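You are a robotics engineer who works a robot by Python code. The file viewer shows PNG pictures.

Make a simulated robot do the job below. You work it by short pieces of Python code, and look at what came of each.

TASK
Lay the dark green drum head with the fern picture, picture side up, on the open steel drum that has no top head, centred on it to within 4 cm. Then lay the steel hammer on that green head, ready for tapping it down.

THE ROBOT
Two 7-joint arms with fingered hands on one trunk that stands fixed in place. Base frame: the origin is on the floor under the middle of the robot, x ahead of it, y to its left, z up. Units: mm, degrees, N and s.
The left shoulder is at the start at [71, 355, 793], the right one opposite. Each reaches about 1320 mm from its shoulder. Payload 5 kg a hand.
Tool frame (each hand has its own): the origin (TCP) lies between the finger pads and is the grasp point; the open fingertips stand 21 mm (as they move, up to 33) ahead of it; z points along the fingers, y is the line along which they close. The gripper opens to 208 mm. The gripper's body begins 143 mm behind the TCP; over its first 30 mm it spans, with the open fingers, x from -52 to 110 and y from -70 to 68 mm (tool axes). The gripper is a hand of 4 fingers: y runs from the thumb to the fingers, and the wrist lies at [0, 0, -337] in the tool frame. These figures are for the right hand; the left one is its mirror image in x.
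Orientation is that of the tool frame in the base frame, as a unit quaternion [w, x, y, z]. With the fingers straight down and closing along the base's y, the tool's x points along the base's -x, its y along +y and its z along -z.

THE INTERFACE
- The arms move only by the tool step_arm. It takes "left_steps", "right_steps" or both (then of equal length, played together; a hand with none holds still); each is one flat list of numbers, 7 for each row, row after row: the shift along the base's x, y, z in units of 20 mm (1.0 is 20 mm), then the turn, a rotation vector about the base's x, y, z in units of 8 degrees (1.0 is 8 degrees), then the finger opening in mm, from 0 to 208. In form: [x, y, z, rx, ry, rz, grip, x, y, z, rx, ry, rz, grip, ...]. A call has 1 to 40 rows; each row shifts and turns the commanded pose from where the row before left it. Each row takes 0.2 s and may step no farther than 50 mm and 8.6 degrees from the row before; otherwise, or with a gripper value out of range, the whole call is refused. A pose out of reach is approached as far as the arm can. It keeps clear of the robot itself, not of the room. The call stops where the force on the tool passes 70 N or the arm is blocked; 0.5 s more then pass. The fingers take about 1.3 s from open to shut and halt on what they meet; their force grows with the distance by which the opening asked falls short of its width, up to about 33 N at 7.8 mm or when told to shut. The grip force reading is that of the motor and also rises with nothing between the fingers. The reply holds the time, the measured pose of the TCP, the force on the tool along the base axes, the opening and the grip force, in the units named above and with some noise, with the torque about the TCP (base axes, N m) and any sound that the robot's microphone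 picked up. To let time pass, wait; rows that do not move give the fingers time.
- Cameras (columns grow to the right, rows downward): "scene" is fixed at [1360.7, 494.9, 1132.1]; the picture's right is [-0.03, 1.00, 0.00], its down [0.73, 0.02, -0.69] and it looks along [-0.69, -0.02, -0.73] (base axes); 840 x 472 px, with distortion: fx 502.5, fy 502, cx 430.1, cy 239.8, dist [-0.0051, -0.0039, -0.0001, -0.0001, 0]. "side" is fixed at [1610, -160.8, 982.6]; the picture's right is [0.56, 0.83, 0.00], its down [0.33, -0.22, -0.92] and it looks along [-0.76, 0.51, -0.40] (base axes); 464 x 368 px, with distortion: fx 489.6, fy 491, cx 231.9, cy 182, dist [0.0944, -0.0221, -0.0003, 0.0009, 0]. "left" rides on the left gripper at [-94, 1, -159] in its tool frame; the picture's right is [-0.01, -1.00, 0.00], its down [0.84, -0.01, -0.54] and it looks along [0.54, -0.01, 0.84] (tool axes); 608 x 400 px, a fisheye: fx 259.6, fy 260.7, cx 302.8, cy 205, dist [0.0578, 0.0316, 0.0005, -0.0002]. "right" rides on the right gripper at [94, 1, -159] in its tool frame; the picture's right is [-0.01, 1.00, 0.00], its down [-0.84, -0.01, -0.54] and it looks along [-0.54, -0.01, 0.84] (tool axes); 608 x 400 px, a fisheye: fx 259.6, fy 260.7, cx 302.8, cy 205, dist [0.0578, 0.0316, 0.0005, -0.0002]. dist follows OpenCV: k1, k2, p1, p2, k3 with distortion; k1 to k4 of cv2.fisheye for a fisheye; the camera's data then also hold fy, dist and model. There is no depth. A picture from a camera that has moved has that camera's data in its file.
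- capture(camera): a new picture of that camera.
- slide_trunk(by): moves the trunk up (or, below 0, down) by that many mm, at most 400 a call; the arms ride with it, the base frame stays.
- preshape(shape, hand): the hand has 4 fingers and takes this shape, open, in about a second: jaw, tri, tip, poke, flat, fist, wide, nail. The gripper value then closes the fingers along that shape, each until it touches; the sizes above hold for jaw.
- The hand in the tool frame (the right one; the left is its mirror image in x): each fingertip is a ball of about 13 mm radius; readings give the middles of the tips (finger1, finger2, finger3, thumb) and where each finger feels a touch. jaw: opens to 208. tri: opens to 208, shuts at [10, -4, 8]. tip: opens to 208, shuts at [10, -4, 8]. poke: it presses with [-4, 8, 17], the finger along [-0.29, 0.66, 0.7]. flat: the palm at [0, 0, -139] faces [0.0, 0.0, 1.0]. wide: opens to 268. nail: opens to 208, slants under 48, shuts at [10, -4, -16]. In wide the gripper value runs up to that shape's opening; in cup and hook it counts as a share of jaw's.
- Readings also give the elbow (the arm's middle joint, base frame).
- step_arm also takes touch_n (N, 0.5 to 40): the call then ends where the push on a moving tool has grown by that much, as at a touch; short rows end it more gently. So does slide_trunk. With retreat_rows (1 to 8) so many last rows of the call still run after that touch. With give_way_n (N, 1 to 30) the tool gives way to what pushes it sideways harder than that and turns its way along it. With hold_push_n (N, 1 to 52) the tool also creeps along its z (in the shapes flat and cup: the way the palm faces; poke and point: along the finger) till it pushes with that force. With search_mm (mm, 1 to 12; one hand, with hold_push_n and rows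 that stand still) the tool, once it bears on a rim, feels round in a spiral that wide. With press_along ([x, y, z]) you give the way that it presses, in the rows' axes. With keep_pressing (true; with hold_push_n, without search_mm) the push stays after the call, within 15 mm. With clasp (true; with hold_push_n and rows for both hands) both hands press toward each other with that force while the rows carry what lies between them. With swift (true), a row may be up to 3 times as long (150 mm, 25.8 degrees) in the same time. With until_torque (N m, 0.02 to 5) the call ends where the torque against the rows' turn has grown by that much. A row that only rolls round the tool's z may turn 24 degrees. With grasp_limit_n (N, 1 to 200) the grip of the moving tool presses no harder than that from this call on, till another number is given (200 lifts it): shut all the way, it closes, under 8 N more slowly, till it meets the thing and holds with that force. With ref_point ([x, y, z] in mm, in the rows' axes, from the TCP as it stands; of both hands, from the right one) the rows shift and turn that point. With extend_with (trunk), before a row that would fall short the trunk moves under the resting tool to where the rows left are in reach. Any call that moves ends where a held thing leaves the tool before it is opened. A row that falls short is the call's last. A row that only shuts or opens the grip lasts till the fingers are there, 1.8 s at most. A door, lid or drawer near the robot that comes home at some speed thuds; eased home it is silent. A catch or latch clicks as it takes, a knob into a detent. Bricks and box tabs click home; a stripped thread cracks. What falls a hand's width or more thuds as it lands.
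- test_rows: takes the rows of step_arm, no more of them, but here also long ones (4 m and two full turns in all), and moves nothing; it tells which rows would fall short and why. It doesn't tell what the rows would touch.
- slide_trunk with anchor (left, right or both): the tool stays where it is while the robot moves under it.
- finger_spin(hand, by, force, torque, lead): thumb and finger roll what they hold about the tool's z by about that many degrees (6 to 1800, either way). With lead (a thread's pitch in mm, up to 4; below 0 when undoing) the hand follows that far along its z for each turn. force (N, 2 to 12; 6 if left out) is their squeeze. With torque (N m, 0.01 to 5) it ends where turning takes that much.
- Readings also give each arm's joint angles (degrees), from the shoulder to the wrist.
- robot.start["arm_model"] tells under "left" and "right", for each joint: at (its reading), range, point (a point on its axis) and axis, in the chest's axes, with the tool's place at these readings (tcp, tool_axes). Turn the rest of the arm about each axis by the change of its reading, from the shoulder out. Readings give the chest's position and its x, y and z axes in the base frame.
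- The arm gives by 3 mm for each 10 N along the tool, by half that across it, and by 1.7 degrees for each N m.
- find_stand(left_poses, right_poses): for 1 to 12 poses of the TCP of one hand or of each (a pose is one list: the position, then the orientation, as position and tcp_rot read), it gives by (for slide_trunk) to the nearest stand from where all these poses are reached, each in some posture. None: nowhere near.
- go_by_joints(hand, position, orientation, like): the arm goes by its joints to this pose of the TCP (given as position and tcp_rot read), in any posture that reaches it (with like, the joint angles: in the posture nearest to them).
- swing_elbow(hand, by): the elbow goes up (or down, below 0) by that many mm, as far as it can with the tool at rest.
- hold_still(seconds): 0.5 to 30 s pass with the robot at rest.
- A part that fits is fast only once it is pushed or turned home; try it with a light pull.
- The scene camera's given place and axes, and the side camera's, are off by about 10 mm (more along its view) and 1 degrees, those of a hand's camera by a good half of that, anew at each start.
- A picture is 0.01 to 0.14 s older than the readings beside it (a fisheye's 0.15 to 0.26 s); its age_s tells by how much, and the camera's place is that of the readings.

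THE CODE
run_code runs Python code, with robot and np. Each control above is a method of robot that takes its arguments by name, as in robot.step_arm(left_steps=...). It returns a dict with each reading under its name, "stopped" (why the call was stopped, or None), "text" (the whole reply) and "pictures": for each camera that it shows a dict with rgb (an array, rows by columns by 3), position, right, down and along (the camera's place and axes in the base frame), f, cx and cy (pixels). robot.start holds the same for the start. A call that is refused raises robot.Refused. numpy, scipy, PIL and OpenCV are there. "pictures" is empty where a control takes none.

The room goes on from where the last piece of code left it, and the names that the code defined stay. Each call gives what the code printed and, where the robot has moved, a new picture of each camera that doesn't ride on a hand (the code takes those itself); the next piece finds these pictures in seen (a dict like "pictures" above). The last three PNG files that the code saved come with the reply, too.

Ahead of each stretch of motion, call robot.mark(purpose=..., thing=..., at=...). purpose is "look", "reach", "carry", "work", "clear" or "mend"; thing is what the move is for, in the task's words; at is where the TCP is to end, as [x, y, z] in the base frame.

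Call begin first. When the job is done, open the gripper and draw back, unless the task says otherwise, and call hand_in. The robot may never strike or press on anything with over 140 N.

Request:
begin()

```text
The code runs in /workdir/runs/start0.
time_s: 0.0
left_position: [437.7, 736.3, 651.6]
left_tcp_rot: [-0.001, -0.32, 0.948, -0.001]
left_contact_force: [0.3, 0.4, -0.3]
left_ft_torque: [0.0, 0.01, -0.02]
left_width: 207.9
left_gripper_force: 0.0
left_shape: jaw
left_fingertips: [[-29.0, 116.6, 8.3], [28.6, 116.8, 8.2], [29.3, -117.8, 7.9], [-28.9, -116.6, 7.3]]
left_joint angles: [40.4, 123.4, -27.1, 118.6, -61.8, 81.3, -42.4]
left_elbow: [-25.6, 790.4, 1042.2]
right_position: [649.0, 185.8, 625.1]
right_tcp_rot: [0.0, -0.319, 0.948, 0.001]
right_contact_force: [-0.4, -0.4, 0.3]
right_ft_torque: [0.04, 0.0, 0.01]
right_width: 207.9
right_gripper_force: 0.0
right_shape: jaw
right_fingertips: [[28.8, 116.5, 9.1], [-28.7, 115.8, 9.3], [-28.5, -115.8, 9.0], [29.0, -116.8, 7.3]]
right_joint angles: [98.0, -9.3, -65.0, 77.8, 80.3, -114.1, -43.0]
right_elbow: [568.2, -240.5, 774.0]
trunk travel left (down, up): [-175.0, 446.0]
chest position: [51.9, -0.3, 797.8]
chest axes: [[0.979, 0.0, -0.2038], [0.0, 1.0, 0.0], [0.2038, 0.0, 0.979]]
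at 0 s; pictures: scene, side
```

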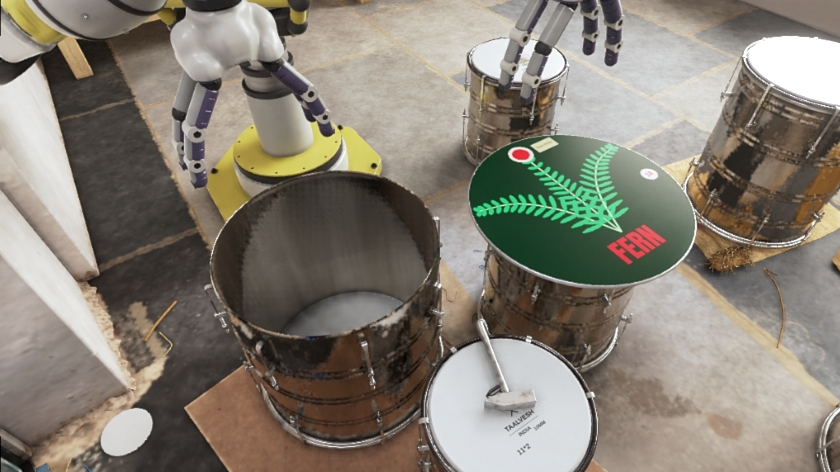

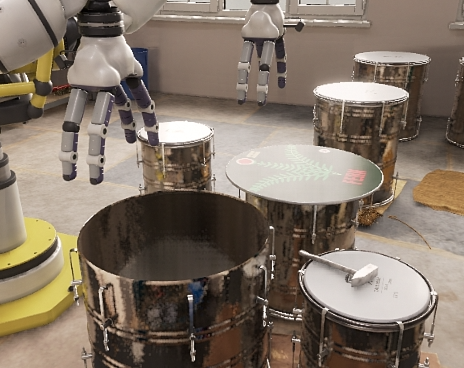

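```python
from PIL import Image
import cv2, json
print(robot.start.keys())
print(robot.start['arm_model'])
P={}
for c in ['scene','side','left','right']:
    r=robot.capture(camera=c)
    p=r['pictures'][c]; P[c]=p
    print(c,{k:v for k,v in p.items() if k!='rgb'})
    im=Image.fromarray(p['rgb']); 
    s={'scene':2,'side':3,'left':2,'right':2}[c]
    im.resize((im.width*s,im.height*s),Image.LANCZOS).save(f'{c}0.png')
```

```text
dict_keys(['stopped', 'text', 'time_s', 'left_position', 'left_tcp_rot', 'left_contact_force', 'left_ft_torque', 'left_width', 'left_gripper_force', 'left_shape', 'left_fingertips', 'left_joint angles', 'left_elbow', 'right_position', 'right_tcp_rot', 'right_contact_force', 'right_ft_torque', 'right_width', 'right_gripper_force', 'right_shape', 'right_fingertips', 'right_joint angles', 'right_elbow', 'trunk travel left (down, up)', 'chest position', 'chest axes', 'pictures', 'arm_model'])
{'left': {'at': [40.38, 123.4, -27.15, 118.62, -61.75, 81.33, -42.35], 'range': [[-66.0, 170.0], [-23.0, 147.0], [-147.0, 147.0], [2.0, 144.0], [-164.0, 164.0], [-115.0, 115.0], [-172.0, 172.0]], 'point': [[20.0, 268.6, 0.0], [20.0, 355.3, 0.0], [-34.5, 483.0, 64.1], [-127.4, 790.1, 224.3], [25.4, 794.8, 250.7], [339.6, 737.4, 266.8], [350.8, 737.4, 213.0]], 'axis': [[0.0, -1.0, 0.0], [0.7617, 0.0, 0.6479], [0.3566, -0.8349, -0.4193], [0.1338, 0.4898, -0.8615], [-0.9825, 0.1795, -0.0505], [0.1777, 0.9834, 0.0373], [-0.2039, -0.0003, 0.979]], 'slides': [False, False, False, False, False, False, False], 'tcp': [408.4, 737.5, -63.2], 'tool_axes': [[-0.7799, -0.6044, -0.1626], [-0.5917, 0.7967, -0.123], [0.2039, 0.0003, -0.979]]}, 'right': {'at': [97.99, -9.29, -64.96, 77.81, 80.26, -114.11, -43.01], 'range': [[-66.0, 170.0], [-23.0, 147.0], [-147.0, 147.0], [2.0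, 144.0], [-164.0, 164.0], [-115.0, 115.0], [-172.0, 172.0]], 'point': [[20.0, -268.6, 0.0], [20.0, -355.3, 0.0], [169.4, -330.6, 21.0], [510.5, -239.8, 84.7], [548.7, -104.3, 149.6], [551.0, 186.2, 283.5], [562.2, 186.2, 229.7]], 'axis': [[0.0, -1.0, 0.0], [0.1389, 0.0, -0.9903], [0.9773, 0.1615, 0.1371], [-0.0582, -0.4177, 0.9067], [0.0073, 0.908, 0.4188], [0.9741, -0.1012, 0.2024], [0.2035, 0.0001, -0.9791]], 'slides': [False, False, False, False, False, False, False], 'tcp': [619.6, 186.2, -46.6], 'tool_axes': [[-0.7799, -0.6046, -0.1621], [-0.592, 0.7965, -0.1229], [0.2035, 0.0001, -0.9791]]}}
scene {'position': array([1360.7,  494.9, 1132.1]), 'right': array([-0.0263,  0.9997,  0.    ]), 'down': array([ 0.7276,  0.0192, -0.6858]), 'along': array([-0.6855, -0.0181, -0.7278]), 'f': 502.5, 'cx': 430.1, 'cy': 239.8, 'fy': 502.0, 'dist': array([-0.0051, -0.0039, -0.0001, -0.0001,  0.    ]), 'model': 'radial', 'age_s': 0.023}
side {'position': array([1610. , -160.8,  982.6]), 'right': array([0.5604, 0.8282, 0.    ]), 'down': array([ 0.3277, -0.2217, -0.9184]), 'along': array([-0.7606,  0.5147, -0.3957]), 'f': 489.6, 'cx': 231.9, 'cy': 182.0, 'fy': 491.0, 'dist': array([ 0.0944, -0.0221, -0.0003,  0.0009,  0.    ]), 'model': 'radial', 'age_s': 0.045}
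left {'position': array([512.6, 795.2, 810.3]), 'right': array([ 6.158e-01, -7.879e-01, -5.000e-04]), 'down': array([-0.6637, -0.5191,  0.5386]), 'along': array([-0.4246, -0.3313, -0.8426]), 'f': 259.6, 'cx': 302.8, 'cy': 205.0, 'fy': 260.7, 'dist': array([ 0.0578,  0.0316,  0.0005, -0.0002]), 'model': 'fisheye', 'age_s': 0.214}
right {'position': array([572.6, 130.2, 784.6]), 'right': array([-0.5927,  0.8053,  0.001 ]), 'down': array([0.6788, 0.4989, 0.5388]), 'along': array([ 0.4334,  0.3201, -0.8424]), 'f': 259.6, 'cx': 302.8, 'cy': 205.0, 'fy': 260.7, 'dist': array([ 0.0578,  0.0316,  0.0005, -0.0002]), 'model': 'fisheye', 'age_s': 0.178}
at 0 s; pictures: side0.png, left0.png, right0.png
```

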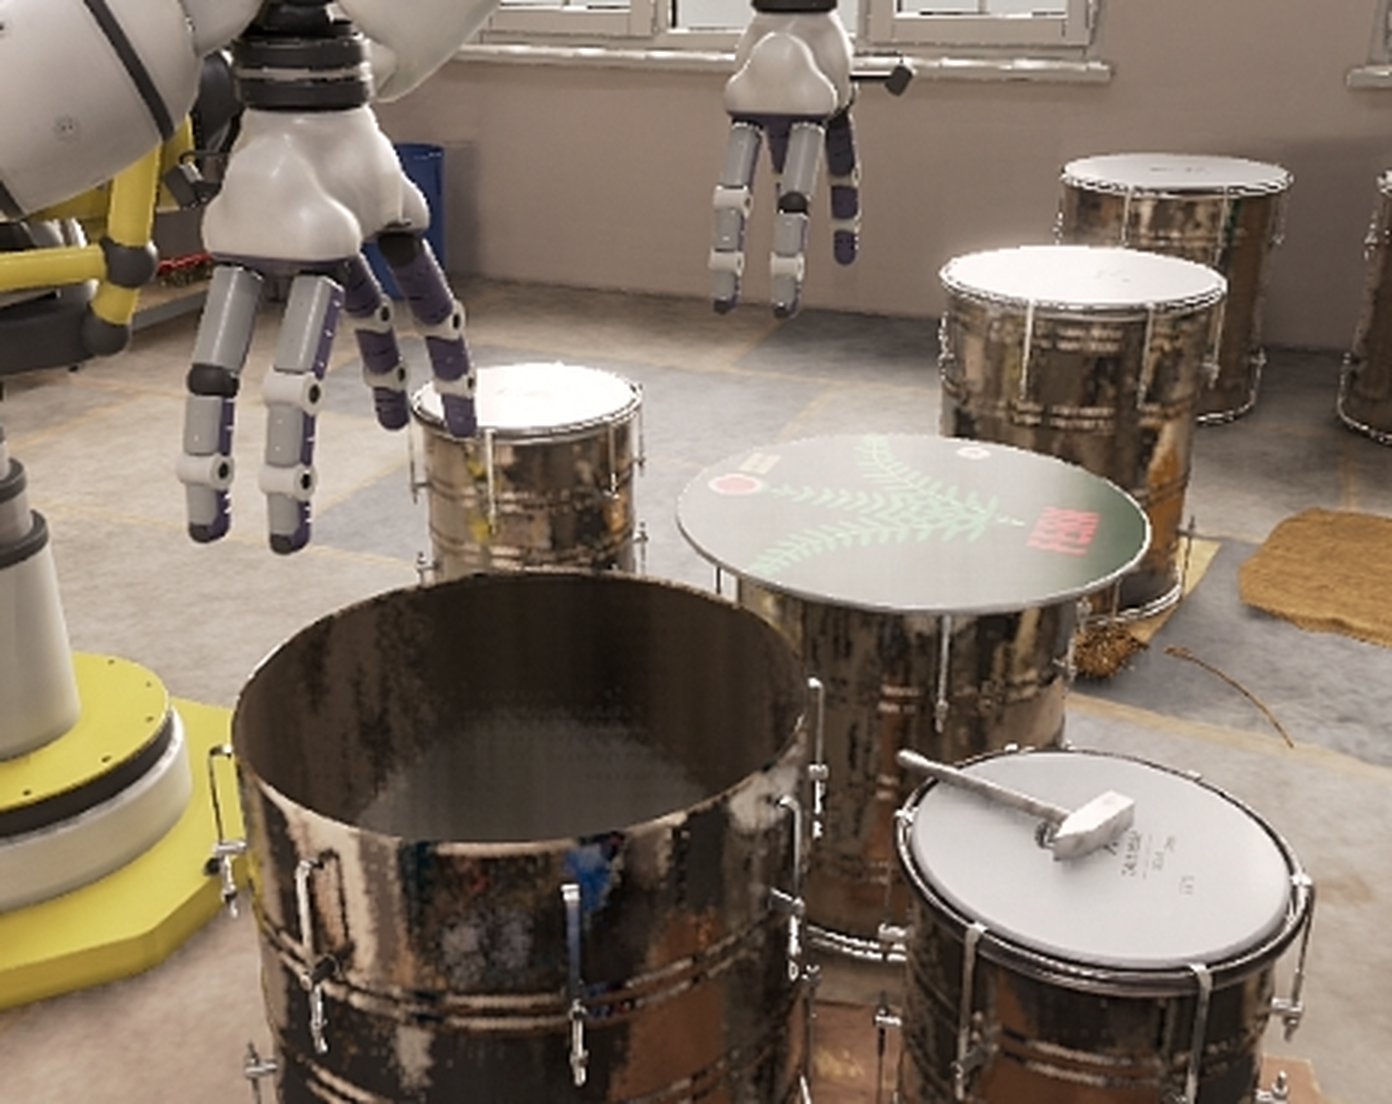

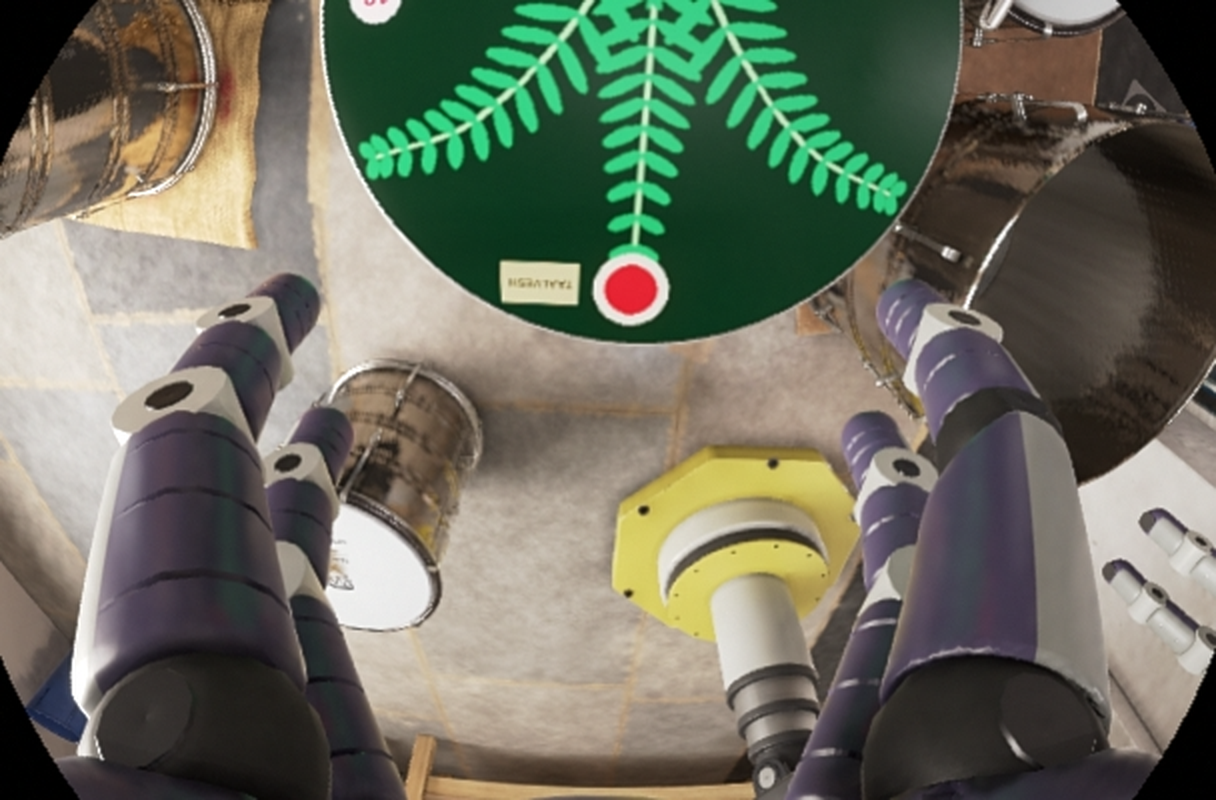

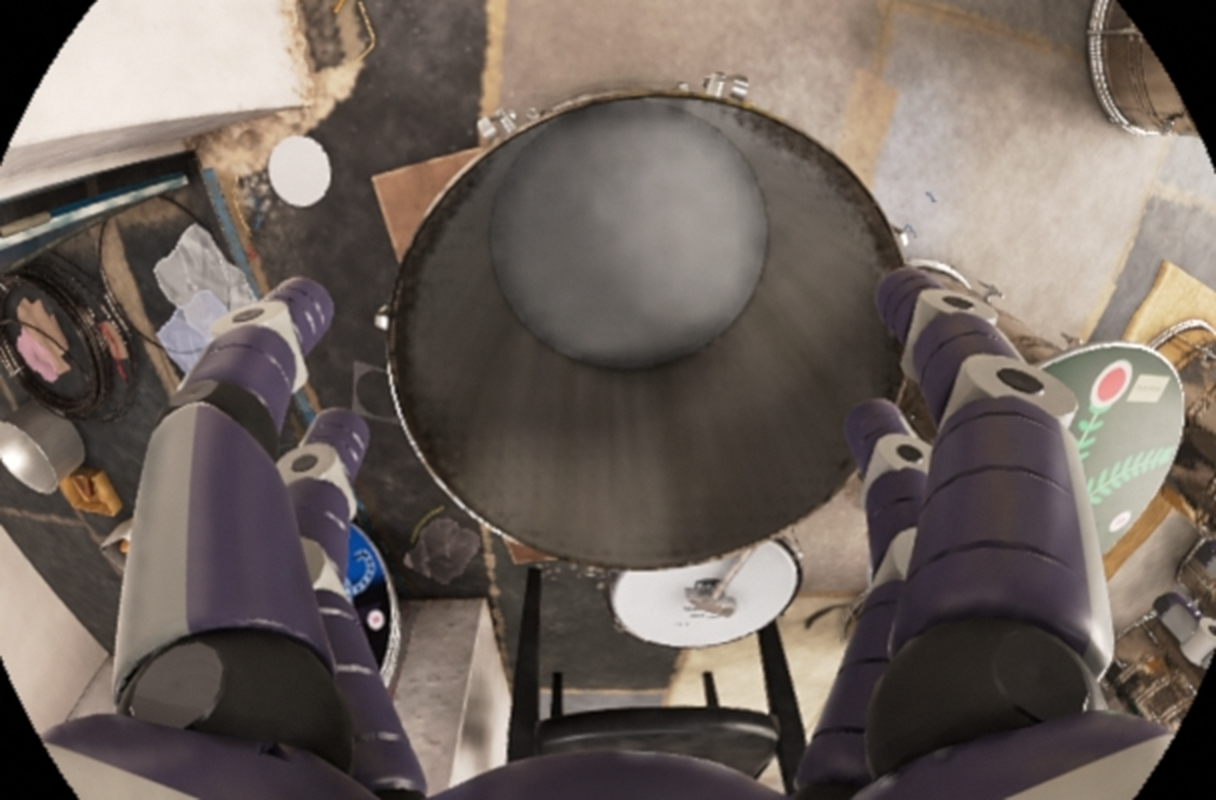

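View /workdir/runs/start0/scene0.png

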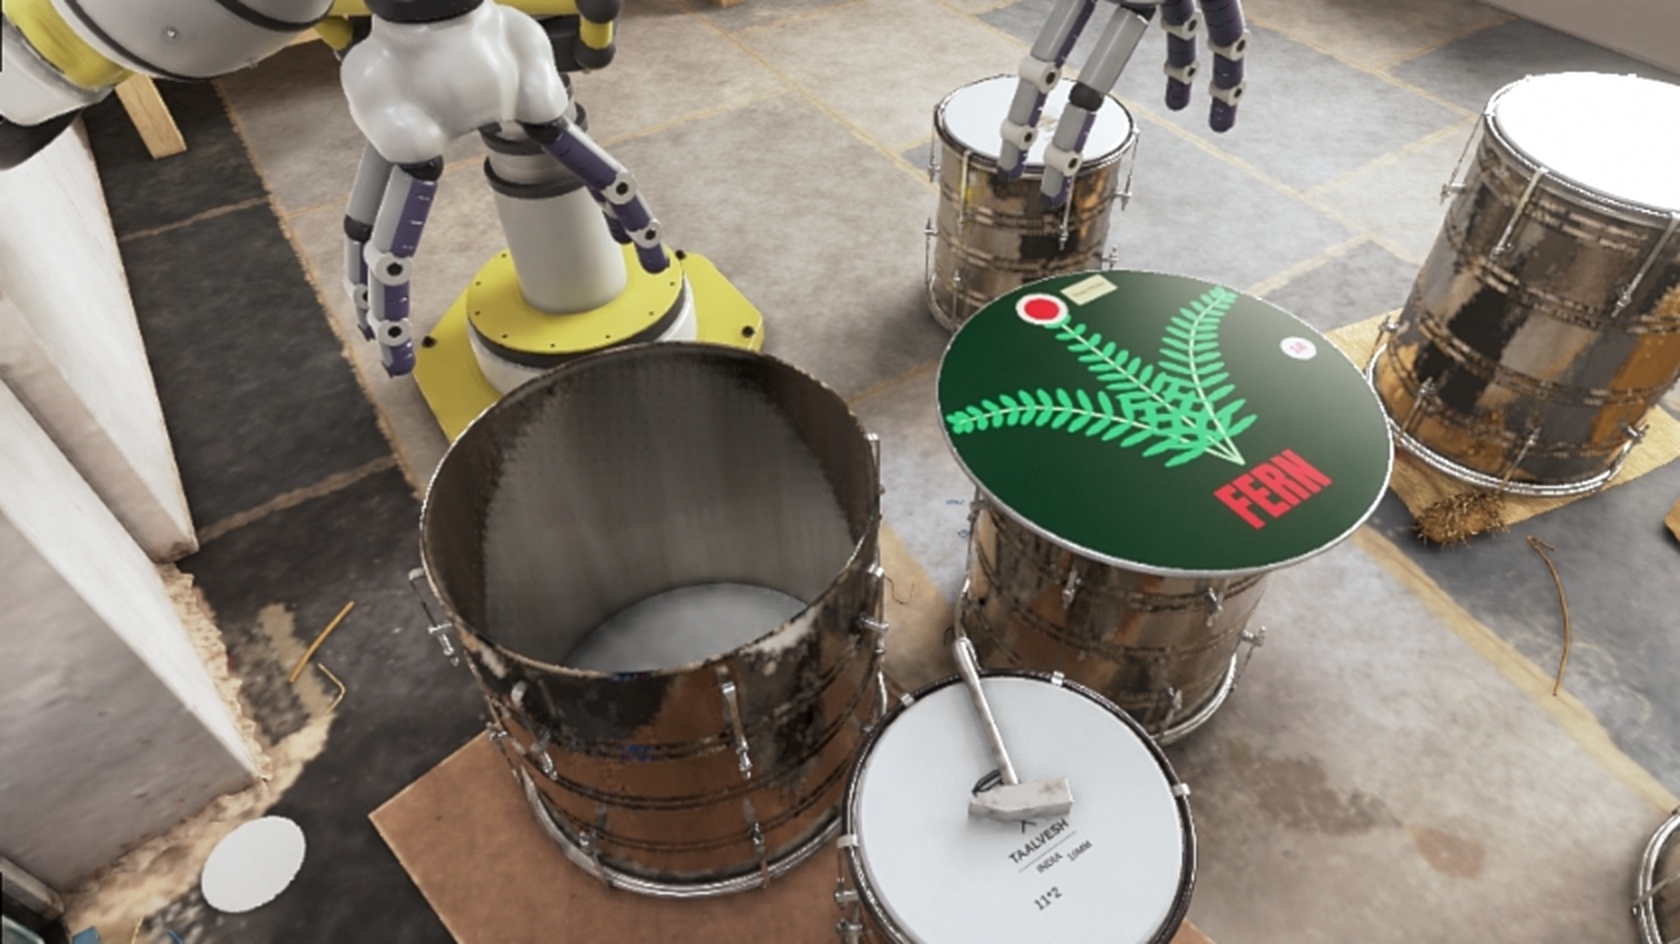

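```python
from scipy.spatial.transform import Rotation as Rot
from scipy.optimize import least_squares
def camR(p): 
    M=np.array([p['right'],p['down'],p['along']],float)
    u,s,vt=np.linalg.svd(M); return u@vt
def K(p): return np.array([[p['f'],0,p['cx']],[0,p['fy'],p['cy']],[0,0,1.]])
def proj(p,X):
    X=np.atleast_2d(np.array(X,float)); Y=(X-p['position'])@camR(p).T
    if p['model']=='fisheye':
        r=np.hypot(Y[:,0],Y[:,1]); th=np.arctan2(r,Y[:,2]); k=p['dist']
        td=th*(1+k[0]*th**2+k[1]*th**4+k[2]*th**6+k[3]*th**8)
        return np.c_[p['f']*td*Y[:,0]/r+p['cx'],p['fy']*td*Y[:,1]/r+p['cy']]
    return cv2.projectPoints(Y,np.zeros(3),np.zeros(3),K(p),np.array(p['dist'],float))[0][:,0]
def ray(p,uv):
    uv=np.atleast_2d(np.array(uv,float))
    if p['model']=='fisheye':
        x=(uv[:,0]-p['cx'])/p['f']; y=(uv[:,1]-p['cy'])/p['fy']; td=np.hypot(x,y); k=p['dist']; th=td.copy()
        for i in range(30):
            f=th*(1+k[0]*th**2+k[1]*th**4+k[2]*th**6+k[3]*th**8)-td
            df=1+3*k[0]*th**2+5*k[1]*th**4+7*k[2]*th**6+9*k[3]*th**8
            th-=f/df
        d=np.c_[np.sin(th)*x/td,np.sin(th)*y/td,np.cos(th)]
    else:
        n=cv2.undistortPoints(uv[:,None],K(p),np.array(p['dist'],float))[:,0]; d=np.c_[n,np.ones(len(n))]
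    d=d@camR(p); return d/np.linalg.norm(d,axis=1)[:,None]
def onz(p,uv,z):
    d=ray(p,uv); return p['position']+d*((z-p['position'][2])/d[:,2])[:,None]
def tri(obs):
    A=np.zeros((3,3));b=np.zeros(3)
    for p,uv in obs:
        d=ray(p,uv)[0]; M=np.eye(3)-np.outer(d,d); A+=M;b+=M@p['position']
    X=np.linalg.solve(A,b)
    return X,[np.round(proj(p,X)[0]-uv,1) for p,uv in obs]
def qR(q): return Rot.from_quat([q[1],q[2],q[3],q[0]])
def S(pts,s): return (np.array(pts,float)+0.5)/s-0.5
green={'scene':S([(937,385),(950,338),(1000,294),(1060,274),(1120,269),(1200,279),(1280,308),(1350,359),(1393,440),(1380,490),(1330,540),(1270,565),(1200,571),(1120,560),(1040,527),(980,480),(948,435)],2),
 'side':S([(677,510),(700,476),(760,450),(840,436),(900,434),(1000,443),(1080,465),(1135,497),(1150,530),(1130,562),(1060,596),(950,610),(850,603),(760,581),(700,549)],3),
 'left':S([(323,30),(335,110),(370,190),(440,270),(540,327),(640,343),(740,328),(830,285),(900,215),(945,130),(962,40)],2)}
opn={'scene':S([(421,530),(435,470),(490,406),(560,365),(660,341),(740,347),(810,376),(865,432),(881,490),(862,560),(810,615),(730,657),(630,674),(540,662),(470,625),(432,575)],2),
'side':S([(233,725),(260,665),(330,620),(430,585),(560,571),(680,588),(760,622),(810,690),(790,755),(720,800),(620,832),(480,845),(360,830),(270,785)],3),
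'right':S([(388,340),(402,260),(450,180),(520,125),(640,93),(740,106),(830,160),(890,230),(850,490),(770,540),(650,568),(560,560),(480,520),(415,440)],2)}
def fitc(obs,x0,cams=None):
    cams=cams or P
    def res(x):
        return np.concatenate([np.linalg.norm(onz(cams[c],uv,x[2])[:,:2]-x[:2],axis=1)-x[3] for c,uv in obs.items()])
    r=least_squares(res,x0); return r.x,np.std(r.fun)
print(fitc(green,[650,700,500,220])); print(fitc(opn,[750,300,500,220]))
for nm,o in (('green',green),('open',opn)):
  for z in (440,460,480,500,520):
    out=[]
    for c,uv in o.items():
        X=onz(P[c],uv,z)[:,:2]
        r=least_squares(lambda x:np.linalg.norm(X-x[:2],axis=1)-x[2],[*X.mean(0),200]); out.append((c,r.x.round(),r.fun.std().round(1)))
    print(nm,z,out)
print('red',tri([(P['scene'],S((1040,309),2)),(P['side'],S((735,484),3)),(P['left'],S((631,290),2))]))
print('18',tri([(P['scene'],S((1298,348),2)),(P['side'],S((973,453),3)),(P['left'],S((374,0),2))]))
print('handle end',tri([(P['scene'],S((961,641),2)),(P['side'],S((902,758),3))]))
print('handle head',tri([(P['scene'],S((1012,783),2)),(P['side'],S((1068,815),3))]))
st=robot.start
for h in ('left','right'):
    T=qR(st[h+'_tcp_rot']).apply(st[h+'_fingertips'])+st[h+'_position']
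    print(h,T.round(),'\nscene',(proj(P['scene'],T)*2+.5).round(),'\nside',(proj(P['side'],T)*3+1).round(),'\nown',(proj(P[h],T)*2+.5).round())
```

```text
(array([569.91473968, 795.56758287, 423.71339785, 232.64964256]), np.float64(6.963642063303451))
(array([713.92057892, 285.6902331 , 438.54786336, 212.56768842]), np.float64(3.7738493525035093))
green 440 [('scene', array([583., 779., 226.]), np.float64(1.3)), ('side', array([606., 773., 229.]), np.float64(3.0)), ('left', array([568., 802., 222.]), np.float64(0.5))]
green 460 [('scene', array([606., 771., 220.]), np.float64(1.2)), ('side', array([643., 738., 220.]), np.float64(2.9)), ('left', array([565., 801., 210.]), np.float64(0.4))]
green 480 [('scene', array([628., 763., 213.]), np.float64(1.2)), ('side', array([680., 704., 212.]), np.float64(2.8)), ('left', array([562., 801., 198.]), np.float64(0.4))]
green 500 [('scene', array([651., 754., 207.]), np.float64(1.2)), ('side', array([717., 670., 203.]), np.float64(2.7)), ('left', array([559., 801., 186.]), np.float64(0.4))]
green 520 [('scene', array([673., 746., 200.]), np.float64(1.1)), ('side', array([754., 635., 195.]), np.float64(2.5)), ('left', array([556., 800., 174.]), np.float64(0.4))]
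open 440 [('scene', array([717., 284., 212.]), np.float64(2.1)), ('side', array([716., 290., 212.]), np.float64(2.7)), ('right', array([711., 282., 211.]), np.float64(2.9))]
open 460 [('scene', array([736., 291., 206.]), np.float64(2.0)), ('side', array([749., 273., 205.]), np.float64(2.6)), ('right', array([703., 273., 199.]), np.float64(2.8))]
open 480 [('scene', array([755., 297., 200.]), np.float64(2.0)), ('side', array([782., 256., 197.]), np.float64(2.5)), ('right', array([695., 265., 187.]), np.float64(2.6))]
open 500 [('scene', array([773., 303., 193.]), np.float64(1.9)), ('side', array([815., 240., 189.]), np.float64(2.4)), ('right', array([687., 256., 174.]), np.float64(2.4))]
open 520 [('scene', array([792., 309., 187.]), np.float64(1.8)), ('side', array([848., 223., 181.]), np.float64(2.3)), ('right', array([679., 247., 162.]), np.float64(2.2))]
red (array([417.23470919, 688.92124563, 422.77912557]), [array([5.1, 0.6]), array([-1.7,  0.6]), array([3.6, 2.6])])
18 (array([483.62291261, 966.45949063, 424.87783862]), [array([5.4, 0.8]), array([-2.4, -0.4]), array([4.1, 0.9])])
handle end (array([820.63900853, 577.20161073, 333.52863621]), [array([0.9, 2.1]), array([-1.3, -1.1])])
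handle head (array([969.64983973, 612.37387109, 346.54254721]), [array([0.9, 2.1]), array([-1.4, -0.9])])
left [[390. 847. 643.]
 [344. 812. 643.]
 [486. 625. 644.]
 [531. 661. 644.]] 
scene [[1234.  120.]
 [1190.   99.]
 [1022.  165.]
 [1066.  190.]] 
side [[837. 255.]
 [786. 252.]
 [719. 302.]
 [778. 306.]] 
own [[299. 316.]
 [335. 441.]
 [878. 449.]
 [916. 325.]]
right [[556. 261. 616.]
 [602. 295. 616.]
 [742. 111. 616.]
 [697.  75. 618.]] 
scene [[632. 225.]
 [660. 255.]
 [403. 351.]
 [379. 314.]] 
side [[391. 417.]
 [456. 425.]
 [288. 534.]
 [208. 521.]] 
own [[911. 313.]
 [874. 437.]
 [339. 443.]
 [296. 322.]]
at 0 s; pictures: none, as the robot has not moved
```

```python
A={}
for c in ['scene','side','left','right']:
    ims=[robot.capture(camera=c)['pictures'][c]['rgb'].astype(float) for i in range(6)]
    A[c]=np.mean(ims,0)
def crop(img,box,s,name,gam=1.0):
    a=(255*(np.clip(img,0,255)/255)**gam).astype(np.uint8)
    im=Image.fromarray(a).crop(box); im=im.resize((im.width*s,im.height*s),Image.BICUBIC); im.save(name); return im
crop(A['side'],(215,135,445,335),6,'z1.png',0.8)
crop(A['scene'],(450,120,710,390),5,'z2.png',0.8)
crop(A['scene'],(410,300,610,472),7,'z3.png',1.2)
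```

```text
at 0 s; pictures: z1.png, z2.png, z3.png
```

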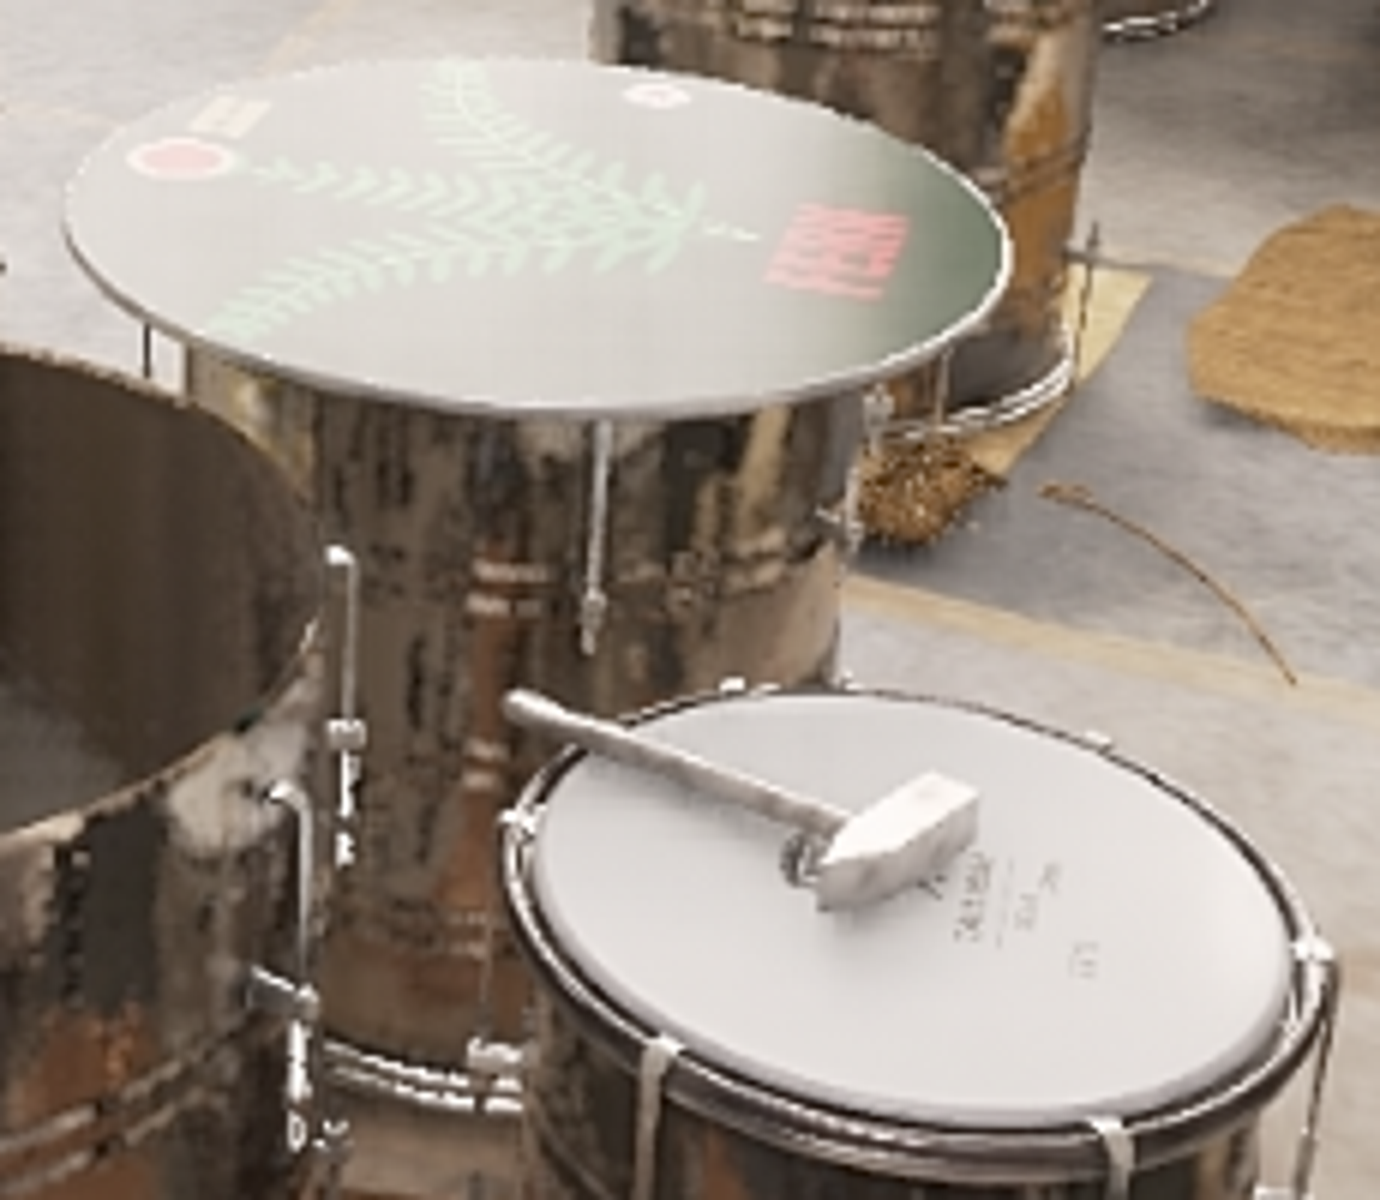

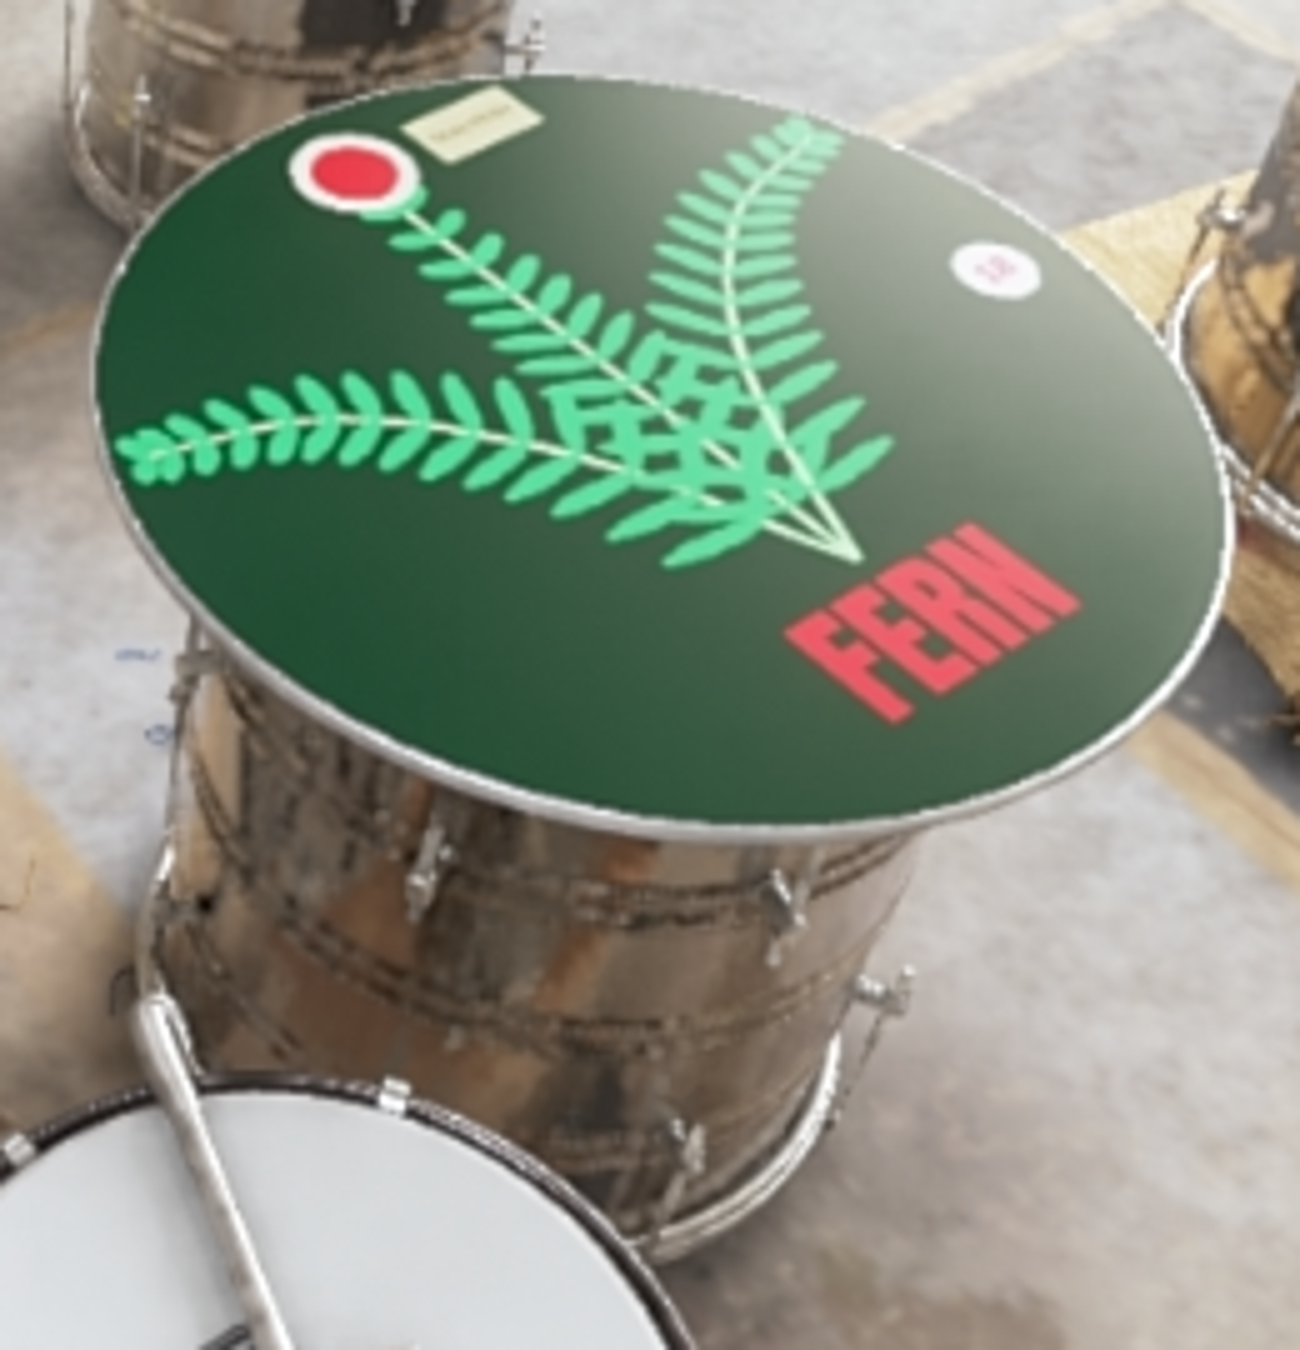

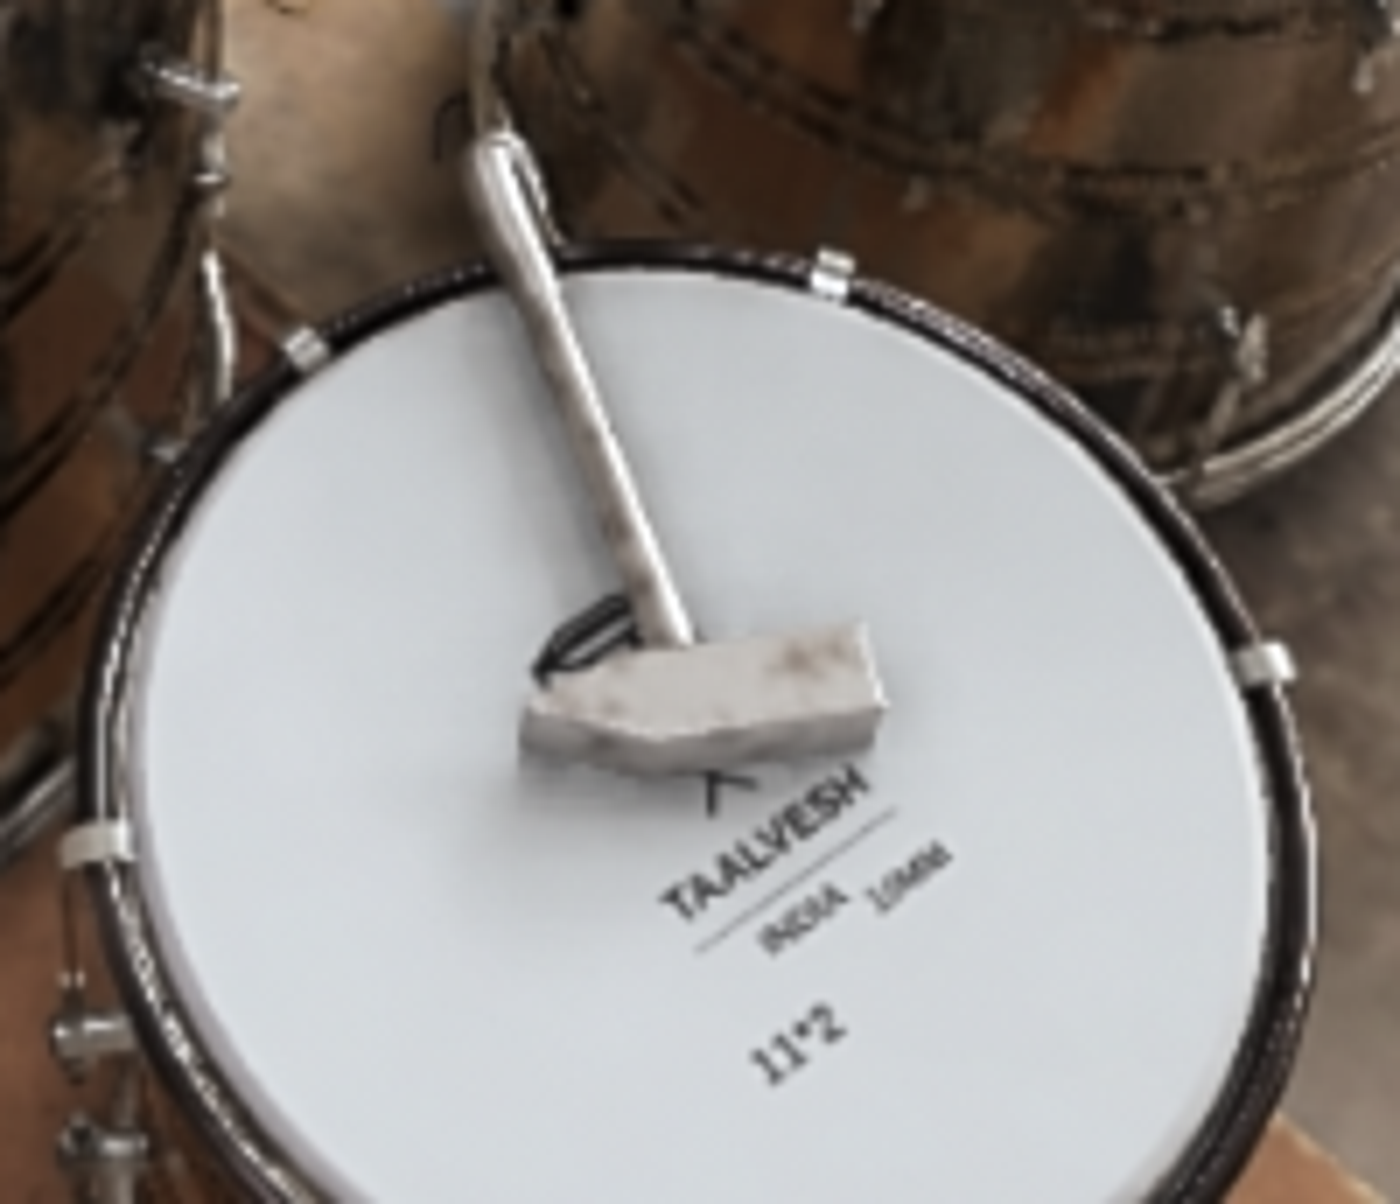

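```python
from PIL import ImageDraw
def ov(c,box,s,name,pts=None,gam=1.0,cams=None,img=None,rad=3,col=(255,0,0)):
    cams=cams or P
    im=crop(A[c] if img is None else img,box,s,name,gam); d=ImageDraw.Draw(im)
    if pts is not None:
        for u,v in proj(cams[c],pts):
            x=(u+.5-box[0])*s-.5;y=(v+.5-box[1])*s-.5
            d.ellipse([x-rad,y-rad,x+rad,y+rad],outline=col)
    im.save(name); return im
TL=qR(st['left_tcp_rot']).apply([[-29,117,8],[29,117,8],[29,-117,8],[-29,-117,8]])+st['left_position']
TR=qR(st['right_tcp_rot']).apply([[29,117,8],[-29,117,8],[-29,-117,8],[29,-117,8]])+st['right_position']
TT=np.r_[TL,TR]
a=ov('scene',(165,80,355,200),7,'t.png',TT); b=ov('scene',(480,10,670,120),7,'t.png',TT)
im=Image.new('RGB',(1330,840+770)); im.paste(a,(0,0)); im.paste(b,(0,840)); im.save('z1.png')
ov('side',(50,60,300,195),6,'z2.png',TT)
crop(A['right'],(180,30,480,330),4,'z3.png',0.8)
```

```text
at 0 s; pictures: z1.png, z2.png, z3.png
```

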